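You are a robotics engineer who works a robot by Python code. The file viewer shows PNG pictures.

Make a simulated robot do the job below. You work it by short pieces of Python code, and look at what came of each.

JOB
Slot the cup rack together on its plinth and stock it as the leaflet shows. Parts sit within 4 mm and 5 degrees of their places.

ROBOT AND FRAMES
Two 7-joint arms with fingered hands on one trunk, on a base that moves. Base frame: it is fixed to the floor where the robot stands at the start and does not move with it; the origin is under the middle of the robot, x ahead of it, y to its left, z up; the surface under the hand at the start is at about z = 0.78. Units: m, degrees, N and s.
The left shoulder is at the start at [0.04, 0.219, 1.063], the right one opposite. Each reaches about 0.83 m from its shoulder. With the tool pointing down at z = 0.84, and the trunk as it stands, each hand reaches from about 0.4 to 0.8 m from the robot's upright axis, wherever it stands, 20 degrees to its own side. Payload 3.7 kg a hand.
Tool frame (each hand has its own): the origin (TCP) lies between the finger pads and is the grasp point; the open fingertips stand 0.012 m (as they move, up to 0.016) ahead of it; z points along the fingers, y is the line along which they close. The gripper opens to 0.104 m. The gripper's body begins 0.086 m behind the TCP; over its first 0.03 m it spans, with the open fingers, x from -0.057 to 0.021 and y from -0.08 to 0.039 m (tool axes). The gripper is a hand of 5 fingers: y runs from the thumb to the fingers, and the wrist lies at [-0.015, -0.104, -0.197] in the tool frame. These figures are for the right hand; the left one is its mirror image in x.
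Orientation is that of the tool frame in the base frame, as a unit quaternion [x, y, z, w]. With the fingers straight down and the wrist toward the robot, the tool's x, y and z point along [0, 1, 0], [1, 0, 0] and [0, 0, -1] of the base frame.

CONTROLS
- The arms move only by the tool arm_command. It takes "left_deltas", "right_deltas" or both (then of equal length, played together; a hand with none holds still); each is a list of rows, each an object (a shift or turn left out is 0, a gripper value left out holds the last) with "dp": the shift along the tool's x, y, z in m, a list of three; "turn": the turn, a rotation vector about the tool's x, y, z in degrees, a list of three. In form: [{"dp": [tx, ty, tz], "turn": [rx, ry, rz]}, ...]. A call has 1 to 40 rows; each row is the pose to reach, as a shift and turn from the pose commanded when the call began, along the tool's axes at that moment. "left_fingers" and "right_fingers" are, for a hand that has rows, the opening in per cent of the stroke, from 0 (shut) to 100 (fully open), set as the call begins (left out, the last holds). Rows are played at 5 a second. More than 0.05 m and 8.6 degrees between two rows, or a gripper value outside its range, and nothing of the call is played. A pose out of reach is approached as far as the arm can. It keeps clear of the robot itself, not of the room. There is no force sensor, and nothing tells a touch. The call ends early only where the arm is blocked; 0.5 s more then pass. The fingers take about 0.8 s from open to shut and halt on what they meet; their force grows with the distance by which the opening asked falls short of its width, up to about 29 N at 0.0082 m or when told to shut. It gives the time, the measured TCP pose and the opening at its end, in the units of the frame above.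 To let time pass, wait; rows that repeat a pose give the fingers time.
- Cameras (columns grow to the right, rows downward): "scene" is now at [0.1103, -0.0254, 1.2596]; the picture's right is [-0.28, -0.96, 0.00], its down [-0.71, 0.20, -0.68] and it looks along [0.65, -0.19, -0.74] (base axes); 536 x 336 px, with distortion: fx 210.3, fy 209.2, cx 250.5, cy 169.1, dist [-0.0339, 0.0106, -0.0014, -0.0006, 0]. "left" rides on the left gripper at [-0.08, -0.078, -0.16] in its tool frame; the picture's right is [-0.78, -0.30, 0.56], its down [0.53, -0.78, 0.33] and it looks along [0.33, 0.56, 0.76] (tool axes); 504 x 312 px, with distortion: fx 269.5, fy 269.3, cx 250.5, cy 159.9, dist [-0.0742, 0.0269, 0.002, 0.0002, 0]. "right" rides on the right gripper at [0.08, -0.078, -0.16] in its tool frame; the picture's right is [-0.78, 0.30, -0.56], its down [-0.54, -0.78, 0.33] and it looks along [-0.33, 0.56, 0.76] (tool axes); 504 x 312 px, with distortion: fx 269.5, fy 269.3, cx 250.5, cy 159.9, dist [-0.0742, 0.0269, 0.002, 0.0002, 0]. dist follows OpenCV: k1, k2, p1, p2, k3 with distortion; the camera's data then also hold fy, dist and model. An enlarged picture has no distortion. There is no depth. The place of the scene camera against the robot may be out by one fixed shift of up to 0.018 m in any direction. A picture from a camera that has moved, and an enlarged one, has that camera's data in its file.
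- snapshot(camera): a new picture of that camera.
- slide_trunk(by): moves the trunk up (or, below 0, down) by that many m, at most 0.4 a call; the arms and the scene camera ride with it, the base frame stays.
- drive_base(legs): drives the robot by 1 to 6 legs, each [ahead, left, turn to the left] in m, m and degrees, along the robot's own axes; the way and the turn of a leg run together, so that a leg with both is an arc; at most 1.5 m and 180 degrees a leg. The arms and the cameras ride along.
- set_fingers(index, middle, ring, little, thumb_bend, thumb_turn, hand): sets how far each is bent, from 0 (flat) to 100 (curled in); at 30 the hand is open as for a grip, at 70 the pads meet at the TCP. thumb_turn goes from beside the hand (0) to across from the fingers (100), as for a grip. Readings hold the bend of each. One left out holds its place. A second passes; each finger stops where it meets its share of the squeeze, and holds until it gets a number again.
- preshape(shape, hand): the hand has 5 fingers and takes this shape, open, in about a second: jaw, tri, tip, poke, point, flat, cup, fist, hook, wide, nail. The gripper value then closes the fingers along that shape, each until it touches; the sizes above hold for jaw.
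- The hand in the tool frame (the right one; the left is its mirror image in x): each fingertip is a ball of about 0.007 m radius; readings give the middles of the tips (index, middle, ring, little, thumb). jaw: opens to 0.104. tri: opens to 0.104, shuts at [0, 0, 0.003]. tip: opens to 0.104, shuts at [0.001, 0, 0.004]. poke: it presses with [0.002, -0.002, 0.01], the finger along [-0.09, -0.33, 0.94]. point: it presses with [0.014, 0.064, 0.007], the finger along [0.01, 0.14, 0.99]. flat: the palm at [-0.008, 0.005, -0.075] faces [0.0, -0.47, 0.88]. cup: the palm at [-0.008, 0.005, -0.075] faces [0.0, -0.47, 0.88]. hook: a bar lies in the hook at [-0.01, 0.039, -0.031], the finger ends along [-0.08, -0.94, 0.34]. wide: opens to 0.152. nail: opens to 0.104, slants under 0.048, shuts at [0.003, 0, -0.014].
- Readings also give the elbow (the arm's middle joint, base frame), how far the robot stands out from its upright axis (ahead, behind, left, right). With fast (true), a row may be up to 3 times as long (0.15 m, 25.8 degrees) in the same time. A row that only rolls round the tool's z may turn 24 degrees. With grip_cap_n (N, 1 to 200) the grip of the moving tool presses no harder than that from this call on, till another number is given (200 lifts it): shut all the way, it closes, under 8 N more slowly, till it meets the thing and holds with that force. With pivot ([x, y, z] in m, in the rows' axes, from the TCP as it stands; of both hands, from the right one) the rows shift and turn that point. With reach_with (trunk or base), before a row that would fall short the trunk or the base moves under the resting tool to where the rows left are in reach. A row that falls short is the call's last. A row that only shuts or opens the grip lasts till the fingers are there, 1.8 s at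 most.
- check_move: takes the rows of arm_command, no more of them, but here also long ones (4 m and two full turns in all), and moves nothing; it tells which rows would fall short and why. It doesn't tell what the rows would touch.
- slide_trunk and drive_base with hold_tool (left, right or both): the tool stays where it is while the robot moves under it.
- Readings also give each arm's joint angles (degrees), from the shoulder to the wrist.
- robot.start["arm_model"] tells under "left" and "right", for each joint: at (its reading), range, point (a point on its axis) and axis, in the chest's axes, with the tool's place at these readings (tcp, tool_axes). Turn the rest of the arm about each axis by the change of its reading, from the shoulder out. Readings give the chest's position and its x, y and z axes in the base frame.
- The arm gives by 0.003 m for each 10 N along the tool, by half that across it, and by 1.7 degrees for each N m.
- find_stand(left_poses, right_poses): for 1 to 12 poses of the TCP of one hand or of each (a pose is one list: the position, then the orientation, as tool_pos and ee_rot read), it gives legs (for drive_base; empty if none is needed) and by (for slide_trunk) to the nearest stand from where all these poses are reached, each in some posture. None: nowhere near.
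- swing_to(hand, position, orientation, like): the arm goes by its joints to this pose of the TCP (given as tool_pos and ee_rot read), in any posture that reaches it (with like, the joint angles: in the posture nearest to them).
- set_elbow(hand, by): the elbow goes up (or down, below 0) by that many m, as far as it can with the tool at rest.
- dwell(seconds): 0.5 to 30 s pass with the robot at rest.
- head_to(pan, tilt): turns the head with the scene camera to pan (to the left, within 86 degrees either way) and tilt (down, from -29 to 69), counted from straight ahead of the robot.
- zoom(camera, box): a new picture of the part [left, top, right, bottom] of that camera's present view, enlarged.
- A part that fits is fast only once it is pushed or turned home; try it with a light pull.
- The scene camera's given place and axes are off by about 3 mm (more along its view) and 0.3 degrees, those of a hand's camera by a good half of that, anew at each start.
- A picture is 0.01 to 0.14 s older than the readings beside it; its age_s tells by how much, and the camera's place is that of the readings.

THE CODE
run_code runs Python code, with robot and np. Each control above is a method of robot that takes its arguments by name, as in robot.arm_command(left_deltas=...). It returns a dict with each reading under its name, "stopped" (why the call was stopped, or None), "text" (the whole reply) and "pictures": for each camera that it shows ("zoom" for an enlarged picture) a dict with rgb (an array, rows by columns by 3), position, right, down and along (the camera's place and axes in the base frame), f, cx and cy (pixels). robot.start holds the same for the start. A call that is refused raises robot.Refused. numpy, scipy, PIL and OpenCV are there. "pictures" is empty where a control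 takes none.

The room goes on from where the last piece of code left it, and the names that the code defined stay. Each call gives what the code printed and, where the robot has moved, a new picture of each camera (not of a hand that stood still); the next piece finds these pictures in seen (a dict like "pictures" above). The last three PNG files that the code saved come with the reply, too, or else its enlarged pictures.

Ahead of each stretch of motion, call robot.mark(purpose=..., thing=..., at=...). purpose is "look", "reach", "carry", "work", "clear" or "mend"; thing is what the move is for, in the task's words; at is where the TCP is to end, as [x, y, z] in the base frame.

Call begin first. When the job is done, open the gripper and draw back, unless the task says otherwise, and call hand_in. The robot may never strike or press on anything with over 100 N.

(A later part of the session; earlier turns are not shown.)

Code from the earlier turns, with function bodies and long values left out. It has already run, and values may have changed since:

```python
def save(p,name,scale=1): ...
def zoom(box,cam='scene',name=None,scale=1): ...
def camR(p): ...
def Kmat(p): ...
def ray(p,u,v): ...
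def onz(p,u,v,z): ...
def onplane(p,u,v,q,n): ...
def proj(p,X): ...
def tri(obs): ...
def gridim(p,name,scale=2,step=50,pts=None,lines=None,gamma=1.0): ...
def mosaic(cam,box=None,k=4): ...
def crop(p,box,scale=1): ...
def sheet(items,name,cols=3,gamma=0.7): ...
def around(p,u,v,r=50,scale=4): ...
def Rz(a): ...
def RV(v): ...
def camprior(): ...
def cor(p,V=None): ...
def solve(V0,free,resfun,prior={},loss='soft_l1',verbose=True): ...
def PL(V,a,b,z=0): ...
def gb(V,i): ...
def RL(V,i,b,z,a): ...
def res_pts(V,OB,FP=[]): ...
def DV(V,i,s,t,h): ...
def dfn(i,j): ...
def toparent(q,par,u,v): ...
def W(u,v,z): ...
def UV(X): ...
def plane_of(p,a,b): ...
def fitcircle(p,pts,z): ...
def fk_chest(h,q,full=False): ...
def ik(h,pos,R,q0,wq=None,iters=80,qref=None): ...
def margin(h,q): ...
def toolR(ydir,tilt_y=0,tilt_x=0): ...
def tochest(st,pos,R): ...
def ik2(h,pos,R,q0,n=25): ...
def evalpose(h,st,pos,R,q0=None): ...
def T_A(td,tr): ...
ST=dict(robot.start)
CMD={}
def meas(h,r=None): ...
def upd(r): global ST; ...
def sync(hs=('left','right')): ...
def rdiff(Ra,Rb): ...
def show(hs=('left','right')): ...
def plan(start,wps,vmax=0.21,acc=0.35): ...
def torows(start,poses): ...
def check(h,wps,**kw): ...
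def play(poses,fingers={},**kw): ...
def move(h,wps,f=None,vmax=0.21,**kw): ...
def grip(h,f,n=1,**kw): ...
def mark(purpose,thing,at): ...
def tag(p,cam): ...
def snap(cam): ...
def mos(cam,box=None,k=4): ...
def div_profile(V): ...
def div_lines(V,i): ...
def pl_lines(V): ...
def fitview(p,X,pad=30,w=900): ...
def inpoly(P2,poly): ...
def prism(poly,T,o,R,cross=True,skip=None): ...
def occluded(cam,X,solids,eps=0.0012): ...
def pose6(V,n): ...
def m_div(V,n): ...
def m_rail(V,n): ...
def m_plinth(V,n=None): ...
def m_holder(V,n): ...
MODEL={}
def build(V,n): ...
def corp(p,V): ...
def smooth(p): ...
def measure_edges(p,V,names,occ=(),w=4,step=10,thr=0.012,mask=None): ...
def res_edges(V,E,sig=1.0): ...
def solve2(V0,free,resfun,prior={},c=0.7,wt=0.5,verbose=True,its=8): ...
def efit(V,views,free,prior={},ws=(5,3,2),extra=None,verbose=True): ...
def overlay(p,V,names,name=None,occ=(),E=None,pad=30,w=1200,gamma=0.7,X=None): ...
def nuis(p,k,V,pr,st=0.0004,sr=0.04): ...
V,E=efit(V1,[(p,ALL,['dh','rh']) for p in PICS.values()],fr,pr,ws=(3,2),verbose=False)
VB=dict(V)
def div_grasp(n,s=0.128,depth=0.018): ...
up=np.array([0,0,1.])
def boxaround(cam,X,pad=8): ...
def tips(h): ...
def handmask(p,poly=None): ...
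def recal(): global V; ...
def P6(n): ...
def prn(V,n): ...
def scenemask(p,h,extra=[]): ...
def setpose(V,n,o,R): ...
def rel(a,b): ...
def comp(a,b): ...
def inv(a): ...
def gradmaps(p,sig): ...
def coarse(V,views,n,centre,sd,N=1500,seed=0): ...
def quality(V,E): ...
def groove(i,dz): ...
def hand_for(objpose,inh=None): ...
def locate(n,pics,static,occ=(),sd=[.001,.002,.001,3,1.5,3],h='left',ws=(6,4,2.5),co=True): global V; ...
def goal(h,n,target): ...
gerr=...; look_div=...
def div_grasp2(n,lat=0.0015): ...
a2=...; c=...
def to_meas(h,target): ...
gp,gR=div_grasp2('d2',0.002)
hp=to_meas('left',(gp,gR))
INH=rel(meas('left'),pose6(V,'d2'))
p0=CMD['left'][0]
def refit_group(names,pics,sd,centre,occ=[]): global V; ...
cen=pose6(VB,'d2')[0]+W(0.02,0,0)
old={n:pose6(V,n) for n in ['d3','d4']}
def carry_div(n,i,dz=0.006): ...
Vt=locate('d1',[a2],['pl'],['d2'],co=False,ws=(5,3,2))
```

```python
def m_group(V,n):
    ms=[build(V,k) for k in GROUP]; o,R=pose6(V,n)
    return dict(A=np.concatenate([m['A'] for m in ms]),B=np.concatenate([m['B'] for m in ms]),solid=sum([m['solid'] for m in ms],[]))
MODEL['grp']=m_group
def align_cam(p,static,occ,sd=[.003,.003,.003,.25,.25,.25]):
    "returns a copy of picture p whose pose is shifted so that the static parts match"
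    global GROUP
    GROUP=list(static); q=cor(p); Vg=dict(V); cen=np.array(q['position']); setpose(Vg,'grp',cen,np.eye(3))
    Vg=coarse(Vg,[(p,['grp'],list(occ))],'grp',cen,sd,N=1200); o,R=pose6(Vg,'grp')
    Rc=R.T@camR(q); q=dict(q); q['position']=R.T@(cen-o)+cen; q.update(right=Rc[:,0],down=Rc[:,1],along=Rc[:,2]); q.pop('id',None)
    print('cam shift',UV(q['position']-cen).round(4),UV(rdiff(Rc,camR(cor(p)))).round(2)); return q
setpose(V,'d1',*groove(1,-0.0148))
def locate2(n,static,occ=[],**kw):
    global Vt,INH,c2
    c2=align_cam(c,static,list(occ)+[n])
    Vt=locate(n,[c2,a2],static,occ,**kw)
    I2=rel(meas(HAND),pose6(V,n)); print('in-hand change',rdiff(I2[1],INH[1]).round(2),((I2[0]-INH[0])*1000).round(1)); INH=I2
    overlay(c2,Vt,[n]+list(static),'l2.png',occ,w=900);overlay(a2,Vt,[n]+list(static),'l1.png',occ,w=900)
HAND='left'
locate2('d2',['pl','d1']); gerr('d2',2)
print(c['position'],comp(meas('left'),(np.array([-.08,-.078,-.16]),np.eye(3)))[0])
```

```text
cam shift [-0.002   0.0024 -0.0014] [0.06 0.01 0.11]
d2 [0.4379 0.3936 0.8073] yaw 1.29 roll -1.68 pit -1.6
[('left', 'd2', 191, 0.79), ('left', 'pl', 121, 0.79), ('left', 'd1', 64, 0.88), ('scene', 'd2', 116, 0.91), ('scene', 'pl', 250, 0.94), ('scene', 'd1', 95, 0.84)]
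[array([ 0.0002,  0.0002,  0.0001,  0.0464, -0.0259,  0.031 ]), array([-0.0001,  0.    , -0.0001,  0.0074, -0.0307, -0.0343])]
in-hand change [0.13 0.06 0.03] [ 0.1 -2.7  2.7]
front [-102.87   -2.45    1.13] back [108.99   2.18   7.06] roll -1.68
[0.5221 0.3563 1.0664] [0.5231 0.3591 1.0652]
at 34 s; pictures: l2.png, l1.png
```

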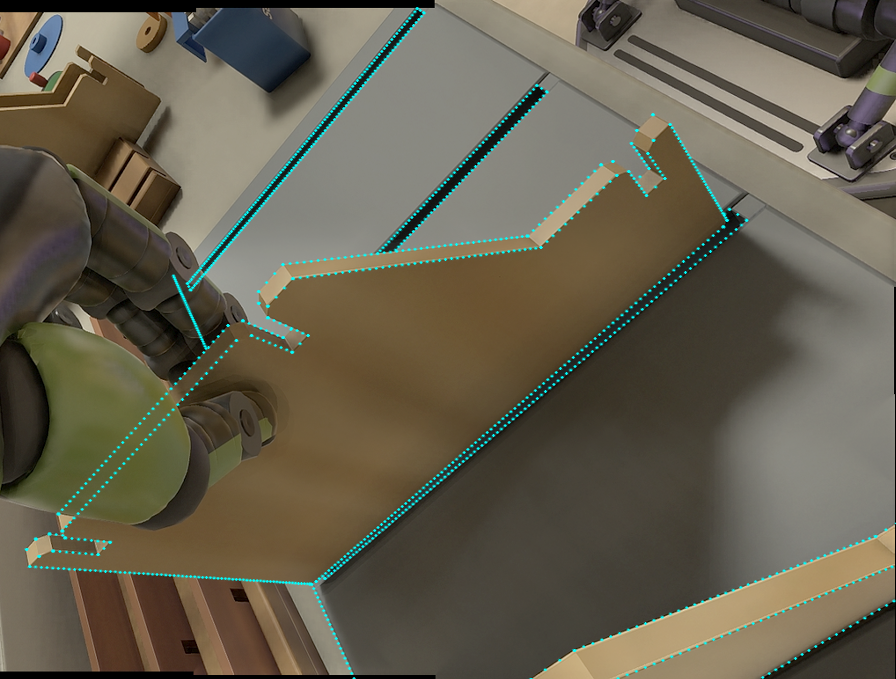

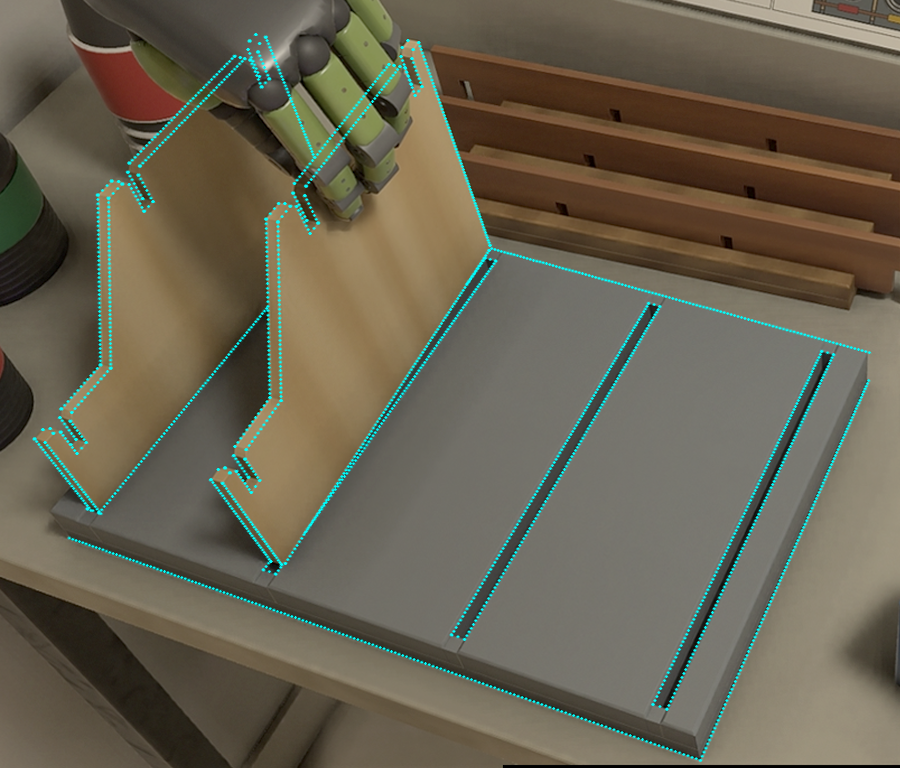

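```python
def look_div(n,static=['pl'],occ=[],box=[110,100,260,225],pred=None,**kw):
    global c,a2
    if pred is None: setpose(V,n,*comp(meas('left'),INH))
    else: setpose(V,n,*pred)
    c=handmask(mos('left',[150,0,504,312],3)); a2=scenemask(mos('scene',box,6),'left')
    locate2(n,static,occ,**kw)
hp=goal('left','d2',groove(2,0.002))
move('left',[(hp[0],hp[1],0,0.03)]); show(['left'])
look_div('d2',['pl','d1'],sd=[.002,.002,.002,1,1,1.5]); gerr('d2',2)
```

```text
left uv [0.46   0.3937 0.9311] err mm [-0.7  2.8 -2.5] deg [-0.05 -0.33  0.23] w 0.0 q [47.3, 59.1, -32.4, 68.9, 108.3, -99.5, -99.7] elb [0.18 0.49 1.08] bend [69.0, 70.0, 71.0, 72.0, 69.0, 100.0]
t 35.6 base [-0.0015  0.0002] -0.17 chest [0.0032 0.001  1.1829] out [0.552, 0.329, 0.574, 0.52]
cam shift [0.0002 0.0009 0.001 ] [ 0.08 -0.07  0.02]
d2 [0.4366 0.3918 0.8057] yaw 0.16 roll -0.12 pit -0.32
[('left', 'd2', 188, 0.82), ('left', 'pl', 118, 0.98), ('left', 'd1', 48, 0.94), ('scene', 'd2', 114, 0.9), ('scene', 'pl', 247, 0.94), ('scene', 'd1', 99, 0.81)]
[array([ 0.0002,  0.    , -0.0001,  0.0266, -0.0224,  0.0028]), array([-0.0002, -0.    , -0.    ,  0.0005, -0.0239, -0.0305])]
in-hand change [-0.27  0.06  0.09] [ 2.4  0.6 -0.9]
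front [-104.19   -2.1     1.91] back [107.81  -1.74   3.08] roll -0.12
at 36 s; pictures: scene, left, l2.png, l1.png
```

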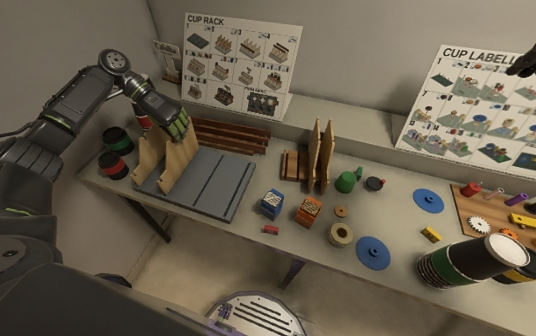

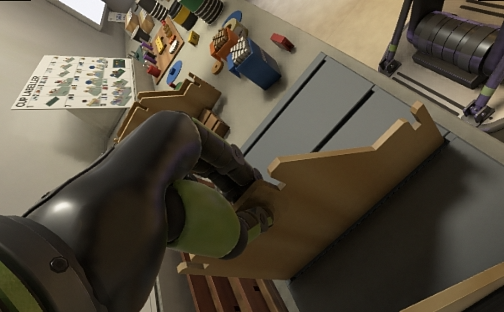

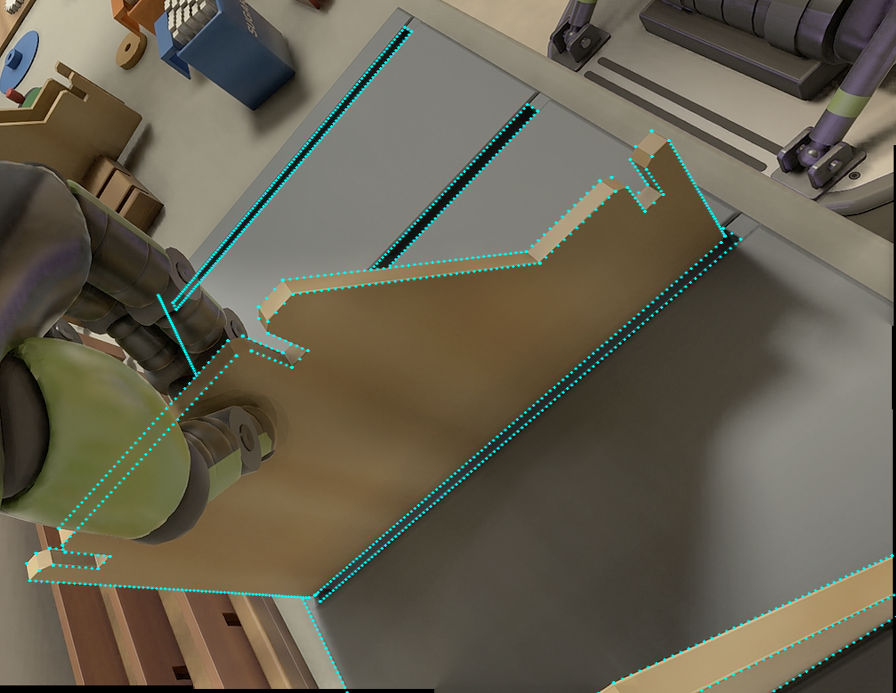

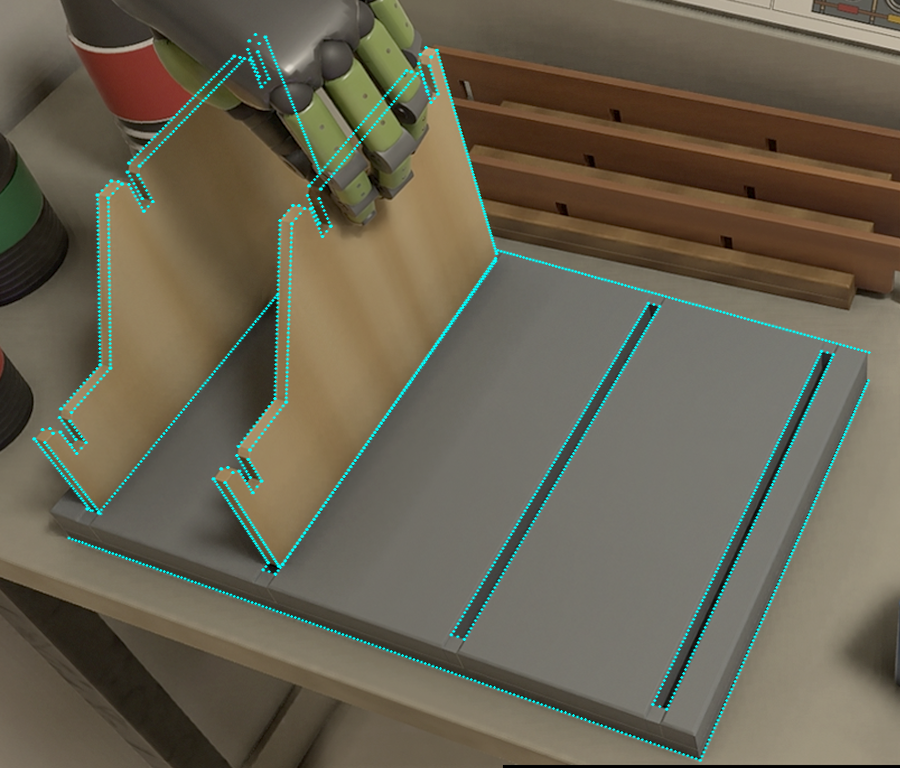

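```python
hp=goal('left','d2',groove(2,0.001))
move('left',[(hp[0],hp[1],0,0.03)]); show(['left'])
look_div('d2',['pl','d1'],sd=[.002,.002,.002,.7,.7,.7],pred=groove(2,0.001)); gerr('d2',2)
```

```text
left uv [0.4602 0.3948 0.9316] err mm [ 0.7  2.3 -0.4] deg [-0.18 -0.2   0.08] w 0.0 q [47.4, 59.0, -32.6, 68.6, 108.2, -99.9, -99.8] elb [0.18 0.49 1.08] bend [69.0, 70.0, 71.0, 72.0, 69.0, 100.0]
t 36.9 base [-0.0015  0.0002] -0.17 chest [0.0033 0.0011 1.1829] out [0.552, 0.329, 0.574, 0.52]
cam shift [-0.0002  0.0004  0.0005] [ 0.12 -0.07  0.07]
d2 [0.4352 0.3925 0.8047] yaw -0.28 roll -0.14 pit -0.13
[('left', 'd2', 186, 0.8), ('left', 'pl', 116, 0.99), ('left', 'd1', 53, 0.96), ('scene', 'd2', 114, 0.9), ('scene', 'pl', 249, 0.9), ('scene', 'd1', 99, 0.83)]
[array([ 0.    ,  0.0003,  0.    ,  0.0389, -0.0257, -0.0044]), array([-0.0002, -0.    , -0.    ,  0.0068, -0.0238, -0.0347])]
in-hand change [0.01 0.23 0.21] [-0.9  0.4  1.6]
front [-105.65   -0.58    1.26] back [106.35  -1.83   1.74] roll -0.14
at 37 s; pictures: scene, l2.png, l1.png
```

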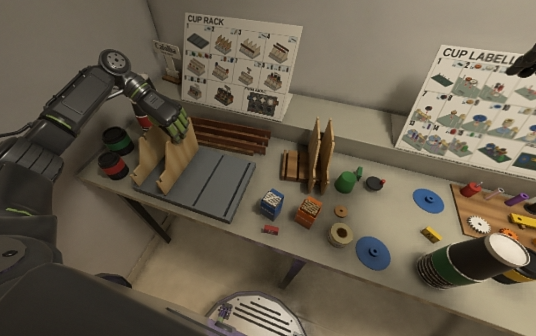

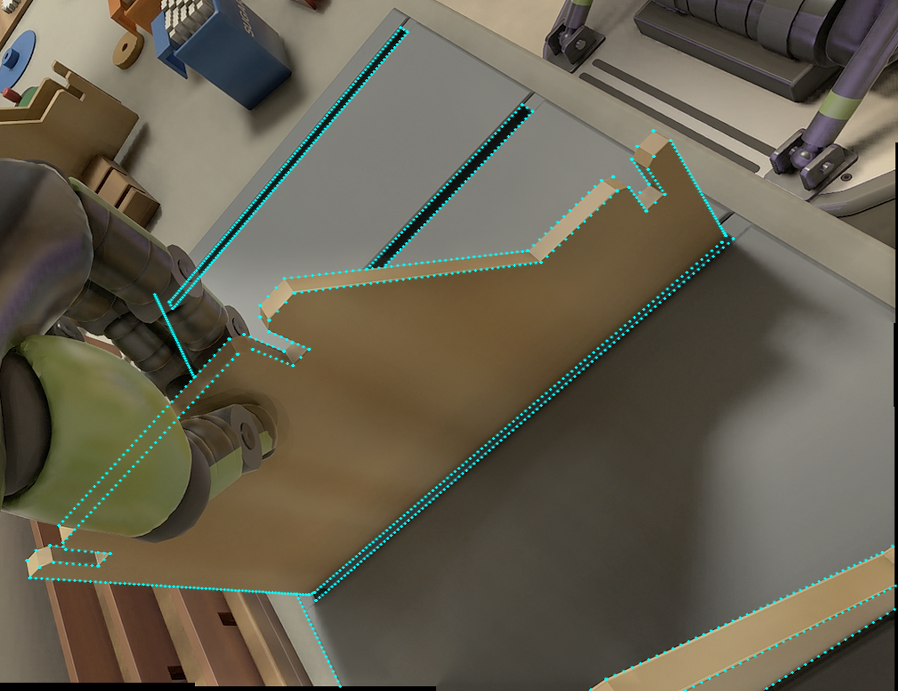

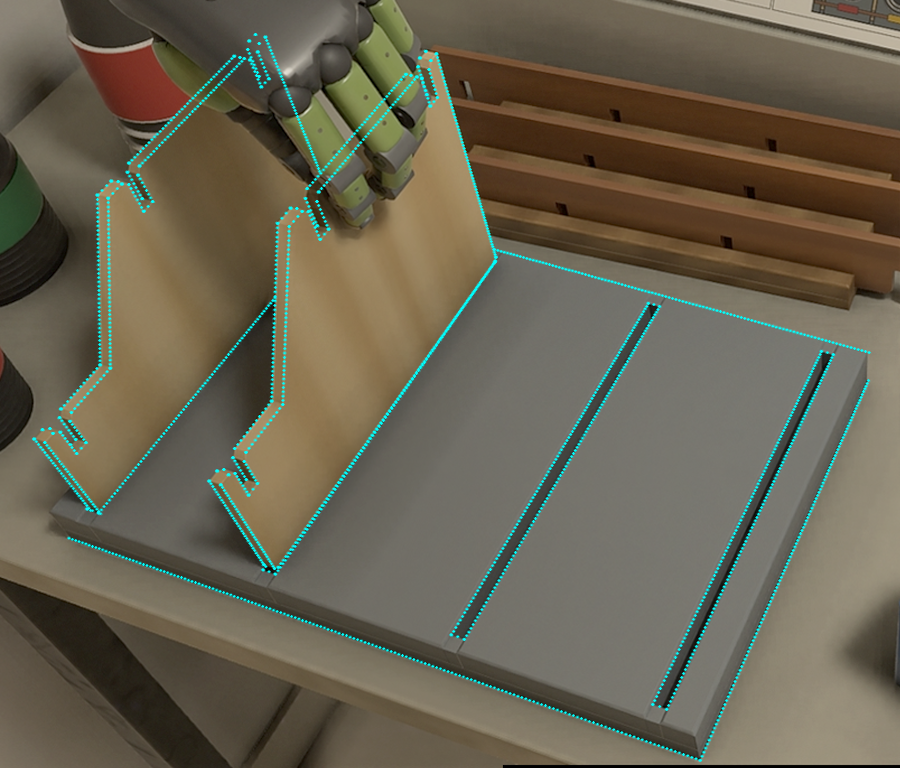

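```python
h1=goal('left','d2',groove(2,0.0008)); hp=goal('left','d2',groove(2,-0.006))
mark('work','divider',hp[0])
move('left',[(h1[0],h1[1],0.0003,0.01),(hp[0],hp[1],0,0.015)]); show(['left'])
look_div('d2',['pl','d1'],sd=[.002,.002,.004,1,1,1],pred=groove(2,-0.004)); gerr('d2',2)
```

```text
left uv [0.4603 0.3948 0.9231] err mm [ 0.9  1.2 -1.3] deg [-0.21 -0.21 -0.26] w 0.0 q [46.7, 58.7, -32.6, 68.1, 107.9, -99.4, -100.6] elb [0.18 0.48 1.08] bend [69.0, 70.0, 71.0, 72.0, 69.0, 100.0]
t 38.1 base [-0.0015  0.0002] -0.17 chest [0.0032 0.0011 1.1829] out [0.552, 0.329, 0.574, 0.52]
cam shift [-0.0004  0.0021  0.0006] [ 0.09  0.02 -0.04]
d2 [0.4354 0.394  0.797 ] yaw -0.03 roll 0.43 pit -0.04
[('left', 'd2', 156, 0.76), ('left', 'pl', 118, 0.94), ('left', 'd1', 57, 0.84), ('scene', 'd2', 84, 0.83), ('scene', 'pl', 251, 0.88), ('scene', 'd1', 98, 0.79)]
[array([ 0.0004, -0.    , -0.0003,  0.0377, -0.0457, -0.0167]), array([-0.0002, -0.    , -0.0001,  0.0029, -0.0224, -0.0289])]
in-hand change [ 0.49 -0.03 -0.18] [ 0.3 -1.2 -0.9]
front [-105.43    0.44   -6.27] back [106.57   0.07  -6.11] roll 0.43
at 38 s; pictures: scene, left, l2.png, l1.png
```

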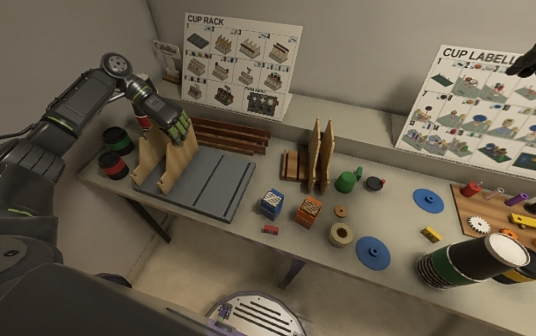

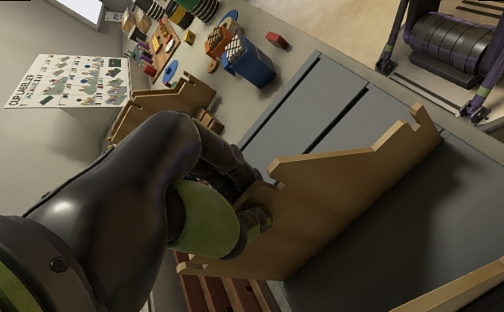

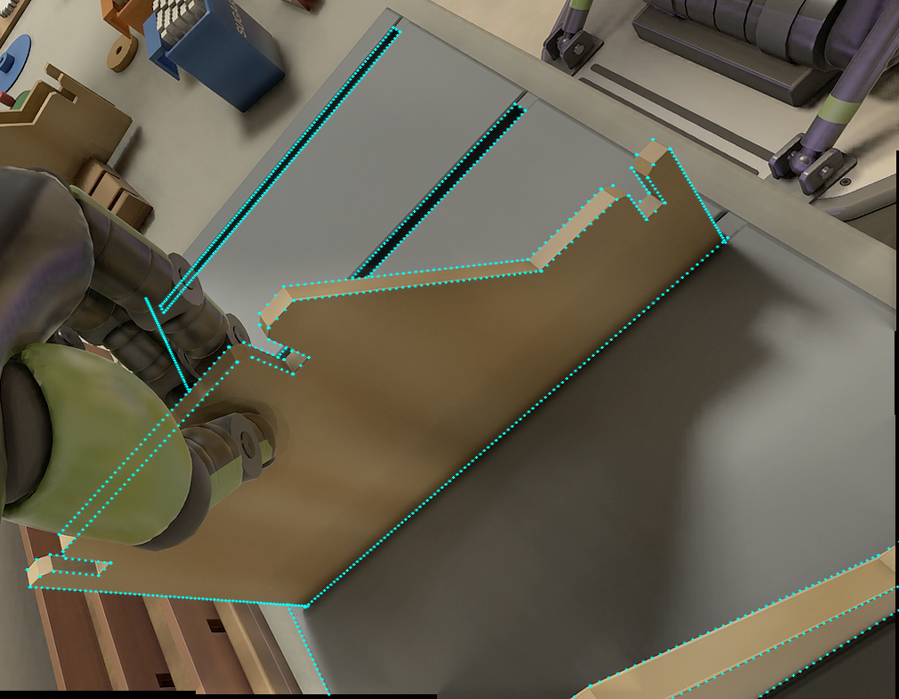

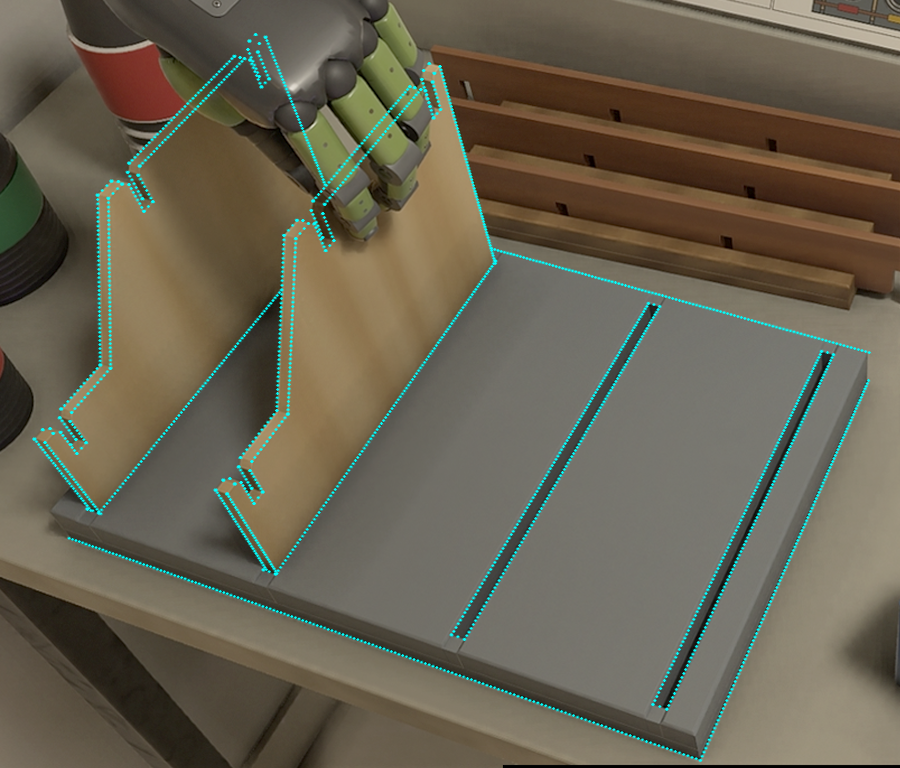

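```python
HI=inv(INH); print(HI[0],HI[1].round(3))
HIR=RV([0,1.8,0])@HI[1]; print(HIR.round(3))
def seat_and_next(n,i,nxt):
    global gp,gR,c,a2
    hp=goal('left',n,groove(i,-0.016)); mark('work','divider',hp[0])
    move('left',[(hp[0],hp[1],0,0.025)]); show(['left'])
    look_div(n,['pl']+['d%d'%(i-1)],sd=[.001,.001,.003,.7,.5,.5],pred=groove(i,-0.0145)); gerr(n,i)
    assert V[n+'z']-V['pz']<-0.0135
    p0,R0_=CMD['left']; mark('clear','divider',p0+up*0.05); grip('left',20)
    setpose(V,n,*groove(i,-0.0148))
    if nxt:
        gp,gR=div_grasp2(nxt)
        wps=[(p0+up*0.055,None,0.025,0.12),(gp+up*0.065,gR,0.03),(gp+up*0.03,gR,0,0.1)]
        r=robot.check_move(left_deltas=torows(CMD['left'],plan(CMD['left'],wps))); assert 'every row is in reach' in r['text'],r['text']
        mark('reach','divider',gp+up*0.03); move('left',wps); show(['left'])
def div_grasp2(n,lat=0.002):
    o,R=pose6(V,n); return o+R@np.array([0.020,lat,V['DH']-0.0135]),R@HIR
seat_and_next('d2',2,'d3')
c=handmask(mos('left',[150,0,504,312],3)); c2=align_cam(c,['d3','d4'],[]); overlay(c2,V,['d3','d4'],'l0.png',w=800);
```

```text
[0.025  0.0018 0.1261] [[ 0.971 -0.205  0.123]
 [-0.188 -0.972 -0.14 ]
 [ 0.148  0.113 -0.982]]
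[[ 0.975 -0.201  0.092]
 [-0.188 -0.972 -0.14 ]
 [ 0.117  0.12  -0.986]]
left uv [0.4594 0.3941 0.9148] err mm [ 0.4 -0.2  0.2] deg [ 0.2  -0.34  0.12] w 0.0 q [45.6, 58.6, -32.6, 67.8, 107.7, -98.4, -101.2] elb [0.18 0.48 1.07] bend [69.0, 70.0, 71.0, 72.0, 69.0, 100.0]
t 39.1 base [-0.0015  0.0002] -0.17 chest [0.0017 0.0012 1.1844] out [0.551, 0.329, 0.574, 0.52]
cam shift [-0.0007  0.0016 -0.0004] [ 0.1  -0.04  0.1 ]
d2 [0.4354 0.3938 0.7886] yaw 0.09 roll 0.16 pit -0.1
[('left', 'd2', 149, 0.76), ('left', 'pl', 119, 0.95), ('left', 'd1', 56, 0.77), ('scene', 'd2', 80, 0.88), ('scene', 'pl', 249, 0.9), ('scene', 'd1', 96, 0.82)]
[array([ 0.0001,  0.0002,  0.    ,  0.0185, -0.0356,  0.0012]), array([-0.0002, -0.0001, -0.0001,  0.0071, -0.0244, -0.0324])]
in-hand change [-0.3  -0.01  0.31] [ 0.6 -0.8  0. ]
front [-105.46    0.    -14.74] back [106.54   0.1  -14.36] roll 0.16
left uv [0.6221 0.0007 0.9446] err mm [ 2.2 -0.  -0. ] deg [ 0.19 -0.14  0.01] w 0.0206 q [71.0, 7.6, -49.8, 44.9, 86.5, -75.2, -67.9] elb [0.34 0.25 1.1 ] bend [62.0, 62.0, 62.0, 62.0, 62.0, 100.0]
t 43.9 base [-0.0015  0.0002] -0.17 chest [ 0.0038 -0.0001  1.1824] out [0.673, 0.329, 0.323, 0.522]
cam shift [0.0005 0.0007 0.0006] [-0.04  0.01  0.04]
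at 44 s; pictures: scene, left, l2.png, l1.png, l0.png
```

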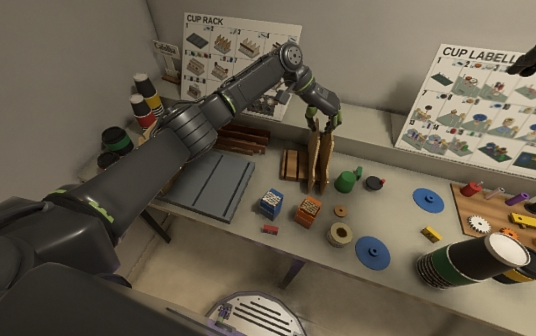

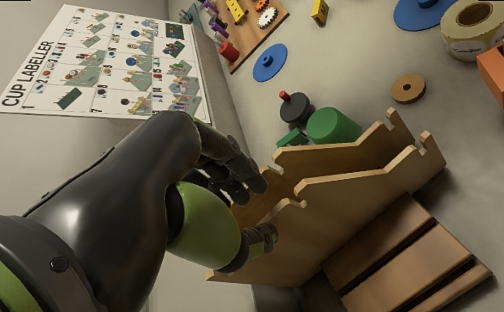

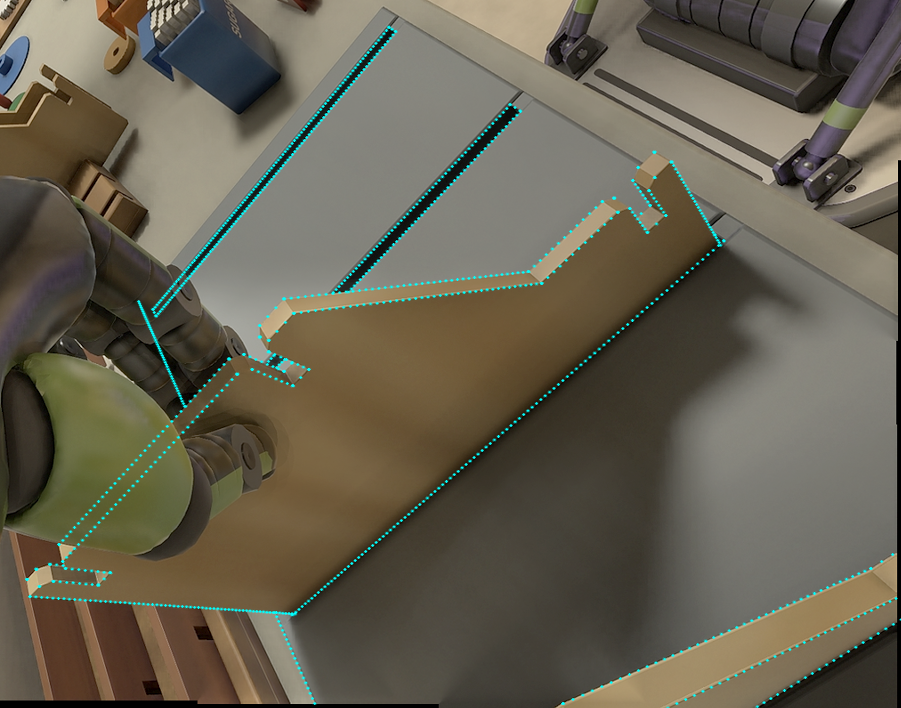

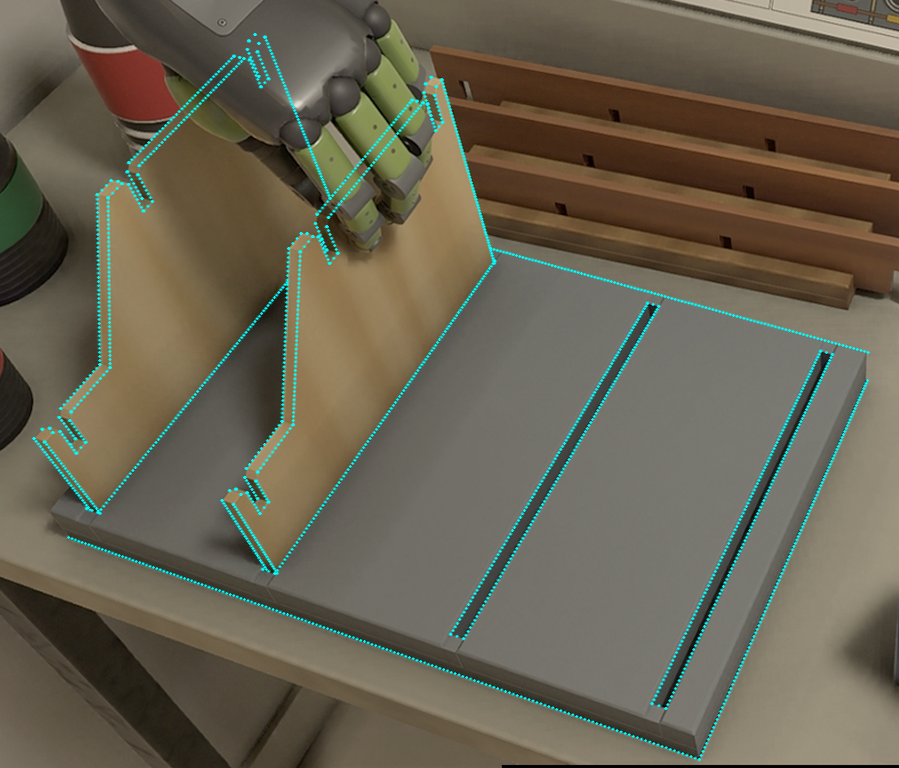

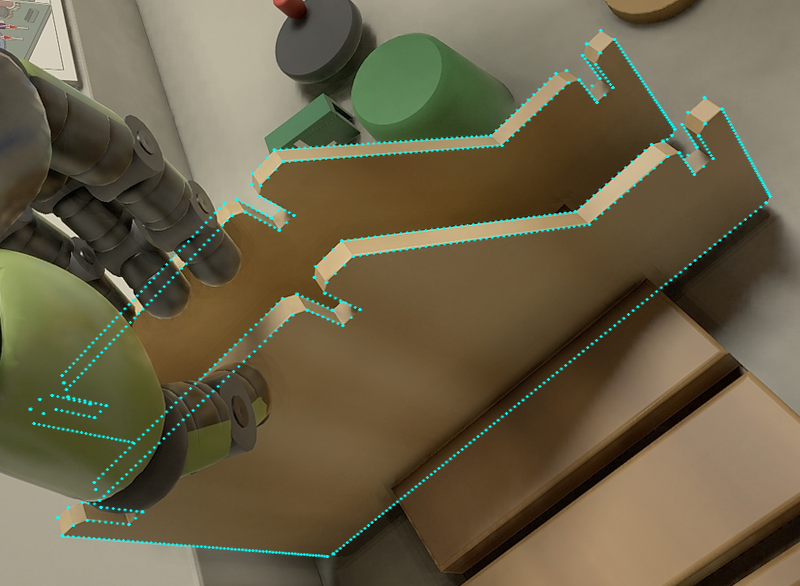

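```python
def pick_carry_div(n,i,dz=0.006):
    global INH
    gp,gR=div_grasp2(n); hp=to_meas('left',(gp,gR)); mark('reach','divider',gp)
    move('left',[(hp[0],hp[1],0,0.06)],f=12); show(['left'])
    grip('left',0); show(['left']); print(ST['left_fingertips'])
    INH=inv((np.array([0.020,0.0018,V['DH']-0.015]),HIR))
    p0,R0_=CMD['left']; a=UV(p0); hp=hand_for(groove(i,dz))
    wps=[(p0+up*0.075,None,0.028,0.09),(W(a[0]-0.03,0.17 if i==3 else 0.16,p0[2]+0.066),hp[1],0.04),(hp[0]+up*0.036,hp[1],0.025),(hp[0],hp[1],0,0.08)]
    r=robot.check_move(left_deltas=torows(CMD['left'],plan(CMD['left'],wps))); assert 'every row is in reach' in r['text'],r['text']
    mark('carry','divider',hp[0]); move('left',wps); show(['left'])
pick_carry_div('d3',3)
look_div('d3',['pl','d2'],['d1']); gerr('d3',3)
```

```text
left uv [0.6185 0.0018 0.9156] err mm [0.8 1.  1. ] deg [ 0.38 -0.29  0.02] w 0.0101 q [68.1, 7.5, -49.6, 44.1, 85.8, -73.3, -70.5] elb [0.34 0.25 1.07] bend [65.0, 65.0, 65.0, 65.0, 66.0, 100.0]
t 45.7 base [-0.0015  0.0002] -0.17 chest [ 0.0037 -0.      1.1824] out [0.671, 0.329, 0.323, 0.522]
left uv [0.6183 0.0022 0.9154] err mm [0.5 1.4 0.8] deg [ 0.27 -0.31  0.01] w 0.0 q [68.0, 7.6, -49.6, 44.2, 85.8, -73.4, -70.6] elb [0.34 0.25 1.07] bend [68.0, 70.0, 71.0, 71.0, 70.0, 100.0]
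t 46.9 base [-0.0015  0.0002] -0.17 chest [ 0.0038 -0.      1.1824] out [0.673, 0.329, 0.323, 0.522]
[[-0.0054, 0.0093, 0.0039], [0.0124, 0.0064, 0.004], [0.0284, 0.0034, 0.0008], [0.0428, 0.0042, -0.0123], [0.0002, -0.0073, 0.0023]]
left uv [0.4572 0.2968 0.9358] err mm [2.2 1.5 0.1] deg [ 0.07 -0.01  0.03] w 0.0006 q [46.3, 55.9, -35.1, 84.1, 108.3, -92.0, -83.5] elb [0.19 0.47 1.07] bend [70.0, 71.0, 71.0, 71.0, 70.0, 100.0]
t 51.5 base [-0.0015  0.0002] -0.17 chest [0.0029 0.0006 1.1819] out [0.552, 0.33, 0.548, 0.52]
cam shift [-0.0013  0.0021 -0.0008] [ 0.05 -0.08 -0.01]
d3 [0.4412 0.2851 0.8082] yaw -2.91 roll -5.22 pit -1.65
[('left', 'd3', 164, 0.81), ('left', 'pl', 99, 0.74), ('left', 'd2', 67, 0.78), ('scene', 'd3', 114, 0.9), ('scene', 'pl', 184, 0.86), ('scene', 'd2', 92, 0.64)]
[array([ 0.0002,  0.0001,  0.    ,  0.0111, -0.0477,  0.0232]), array([-0.0003,  0.0001, -0.0001,  0.0005, -0.0174, -0.0249])]
in-hand change [-5.27  2.17  2.68] [5.7 8.8 2.8]
front [-99.57  -3.04   2.03] back [112.07 -13.75   8.11] roll -5.22
at 52 s; pictures: scene, left, l2.png, l1.png
```

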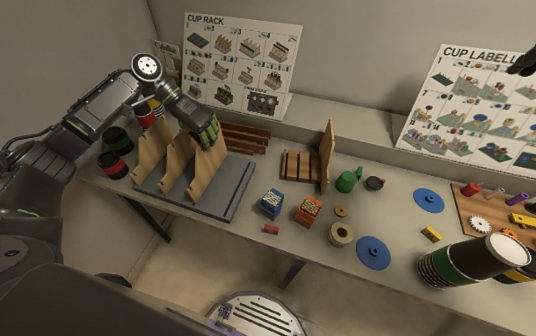

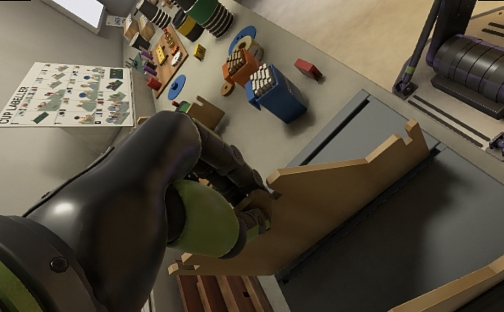

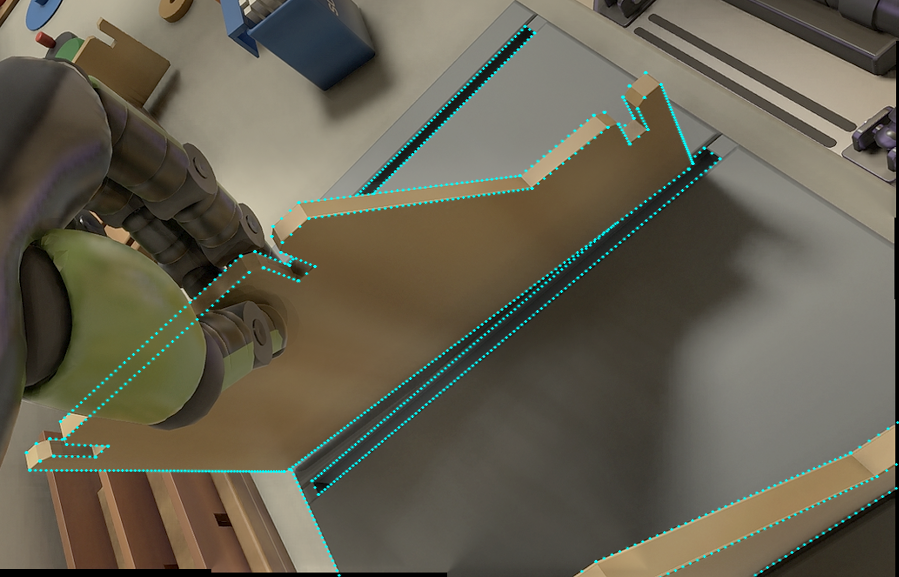

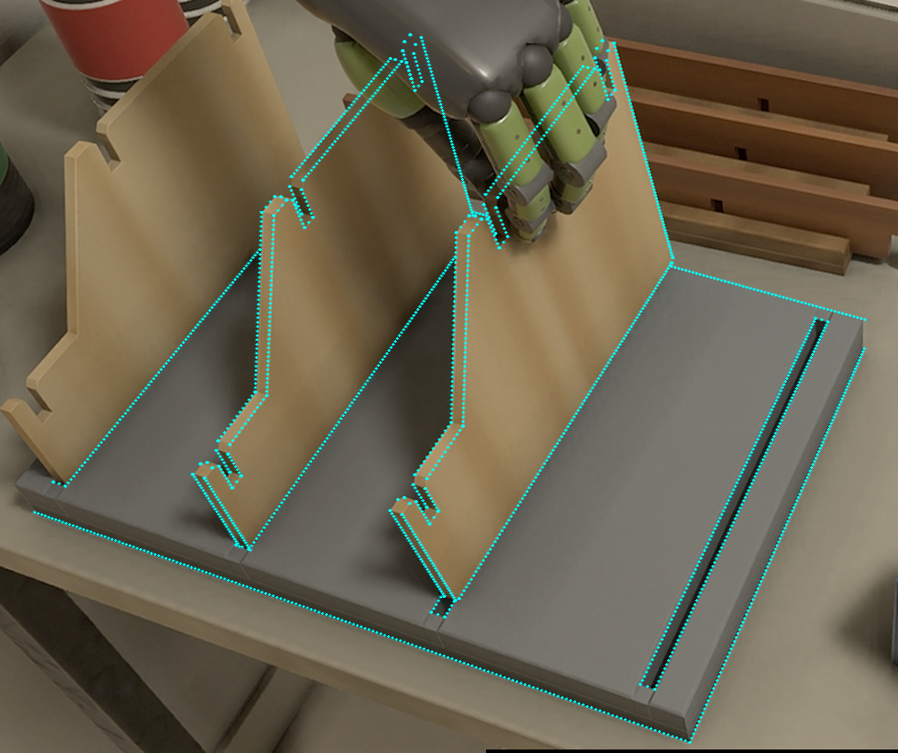

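```python
def locate(n,pics,static,occ=(),sd=[.001,.002,.001,3,1.5,3],h=None,ws=(6,4,2.5),co=True,show_nuis=False):
    global V
    Vt=dict(V); pr2={}; f2=[]
    for i,p in enumerate(pics): f2+=nuis(p,'t%d'%i,Vt,pr2,0.001,0.1)
    for s in static:
        if s!='pl':
            f2+=P6(s); pr2.update({s+k:(V[s+k],0.0003) for k in 'xyz'}); pr2.update({s+'yaw':(V[s+'yaw'],0.1),s+'roll':(V[s+'roll'],0.2),s+'pit':(V[s+'pit'],0.05)})
    if co: Vt=coarse(Vt,[(p,[n],list(static)+list(occ)) for p in pics],n,meas(h or HAND)[0],sd)
    Vt,E=efit(Vt,[(p,[n]+list(static),list(occ)) for p in pics],f2+P6(n),pr2,ws=ws,verbose=False)
    setpose(V,n,*pose6(Vt,n)); prn(V,n); print(quality(Vt,E))
    return Vt
locate2('d3',['pl','d2'],['d1'],co=False); gerr('d3',3)
hp=goal('left','d3',groove(3,0.002))
mark('carry','divider',hp[0]); move('left',[(hp[0],hp[1],0,0.05)]); show(['left'])
look_div('d3',['pl','d2'],['d1'],sd=[.002,.002,.002,1.5,1,1.5],pred=groove(3,0.002)); gerr('d3',3)
```

```text
cam shift [-0.0014  0.0021 -0.0007] [ 0.05 -0.1   0.01]
d3 [0.4414 0.285  0.8083] yaw -2.91 roll -5.19 pit -1.66
[('left', 'd3', 164, 0.83), ('left', 'pl', 100, 0.8), ('left', 'd2', 67, 0.97), ('scene', 'd3', 114, 0.87), ('scene', 'pl', 185, 0.97), ('scene', 'd2', 92, 0.83)]
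in-hand change [0.03 0.01 0.  ] [0.3 0.  0. ]
front [-99.32  -3.13   2.03] back [112.32 -13.84   8.15] roll -5.19
left uv [0.4517 0.2945 0.9331] err mm [0.2 1.4 0.4] deg [-0.33 -0.06  0.12] w 0.0006 q [47.0, 56.4, -36.7, 87.9, 104.4, -90.8, -76.8] elb [0.19 0.48 1.07] bend [70.0, 70.0, 71.0, 71.0, 70.0, 100.0]
t 52.9 base [-0.0015  0.0002] -0.17 chest [0.0029 0.0006 1.1819] out [0.552, 0.33, 0.551, 0.52]
cam shift [-0.0014  0.002  -0.0002] [ 0.13 -0.03  0.07]
d3 [0.4344 0.2921 0.8053] yaw 0.61 roll -0.55 pit -0.02
[('left', 'd3', 165, 0.67), ('left', 'pl', 81, 0.93), ('left', 'd2', 59, 0.61), ('scene', 'd3', 111, 0.86), ('scene', 'pl', 204, 0.94), ('scene', 'd2', 90, 0.78)]
in-hand change [-0.12  0.02 -0.47] [1.4 0.2 0.3]
front [-106.5    -2.44    2.06] back [105.49  -0.44   2.14] roll -0.55
at 53 s; pictures: scene, left, l2.png, l1.png
```

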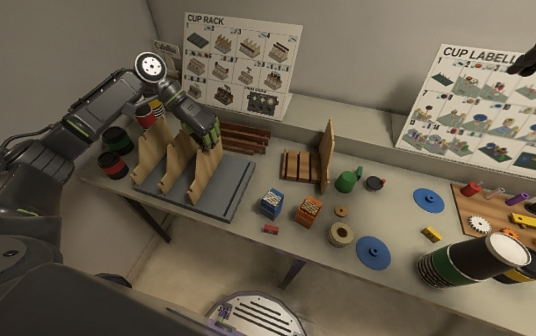

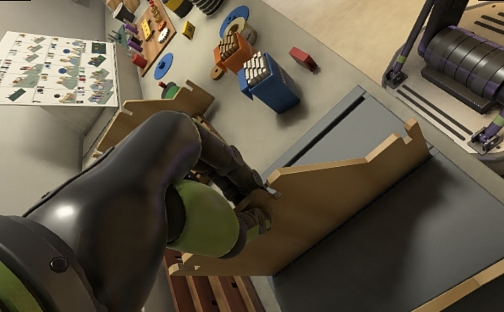

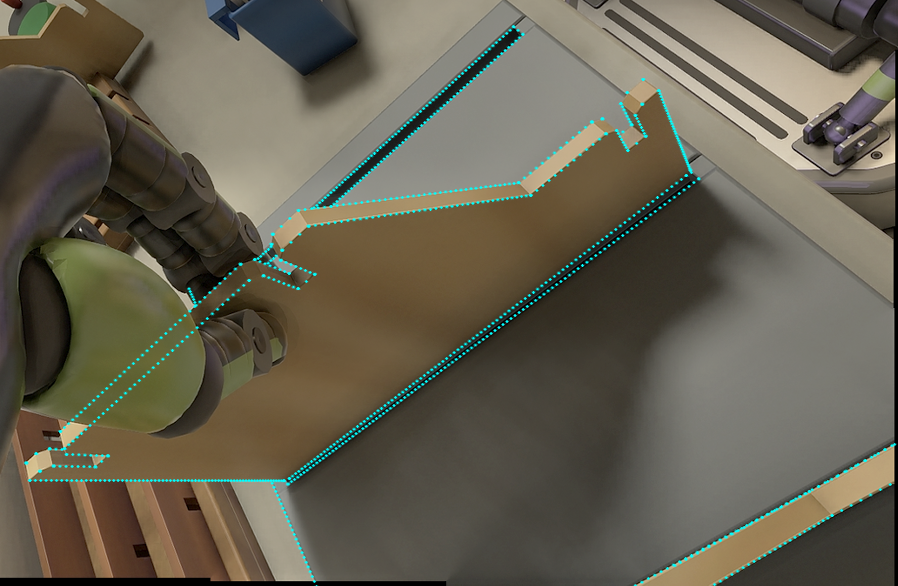

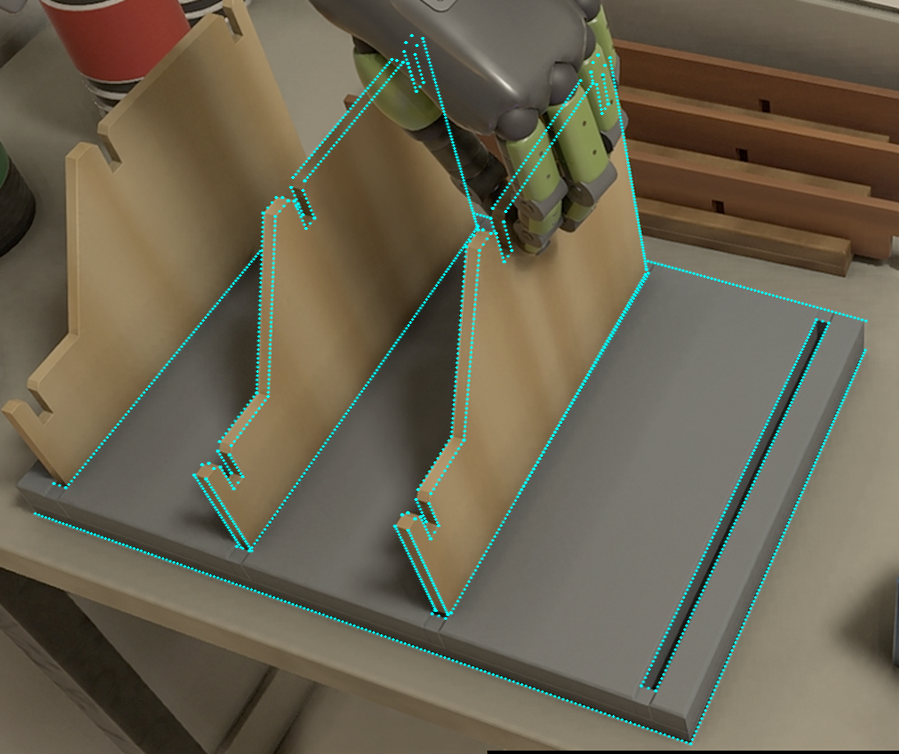

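```python
def enter(n,i,static,occ,d=-0.005):
    h1=goal('left',n,groove(i,0.001)); hp=goal('left',n,groove(i,d)); mark('work','divider',hp[0])
    move('left',[(h1[0],h1[1],0.0003,0.01),(hp[0],hp[1],0,0.015)]); show(['left'])
    look_div(n,static,occ,sd=[.002,.002,.003,1,1,1],pred=groove(i,d+0.002)); gerr(n,i)
enter('d3',3,['pl','d2'],['d1'])
```

```text
left uv [0.4535 0.2937 0.9261] err mm [1.4 0.6 0.5] deg [-0.26 -0.38  0.21] w 0.0001 q [46.6, 56.1, -37.1, 87.8, 103.6, -90.5, -77.6] elb [0.19 0.47 1.07] bend [70.0, 71.0, 71.0, 71.0, 70.0, 100.0]
t 54.4 base [-0.0015  0.0002] -0.17 chest [0.0029 0.0006 1.1819] out [0.552, 0.33, 0.55, 0.52]
cam shift [-0.0013  0.0018  0.0008] [ 0.04 -0.04  0.03]
d3 [0.4355 0.2936 0.7984] yaw 0.2 roll 0.27 pit -0.57
[('left', 'd3', 140, 0.74), ('left', 'pl', 85, 0.99), ('left', 'd2', 59, 0.63), ('scene', 'd3', 81, 0.81), ('scene', 'pl', 211, 0.94), ('scene', 'd2', 90, 0.81)]
in-hand change [ 0.24  0.21 -0.01] [-1.4 -0.5 -0.4]
front [-105.4    -0.19   -5.82] back [106.59   0.31  -3.72] roll 0.27
at 54 s; pictures: scene, left, l2.png, l1.png
```

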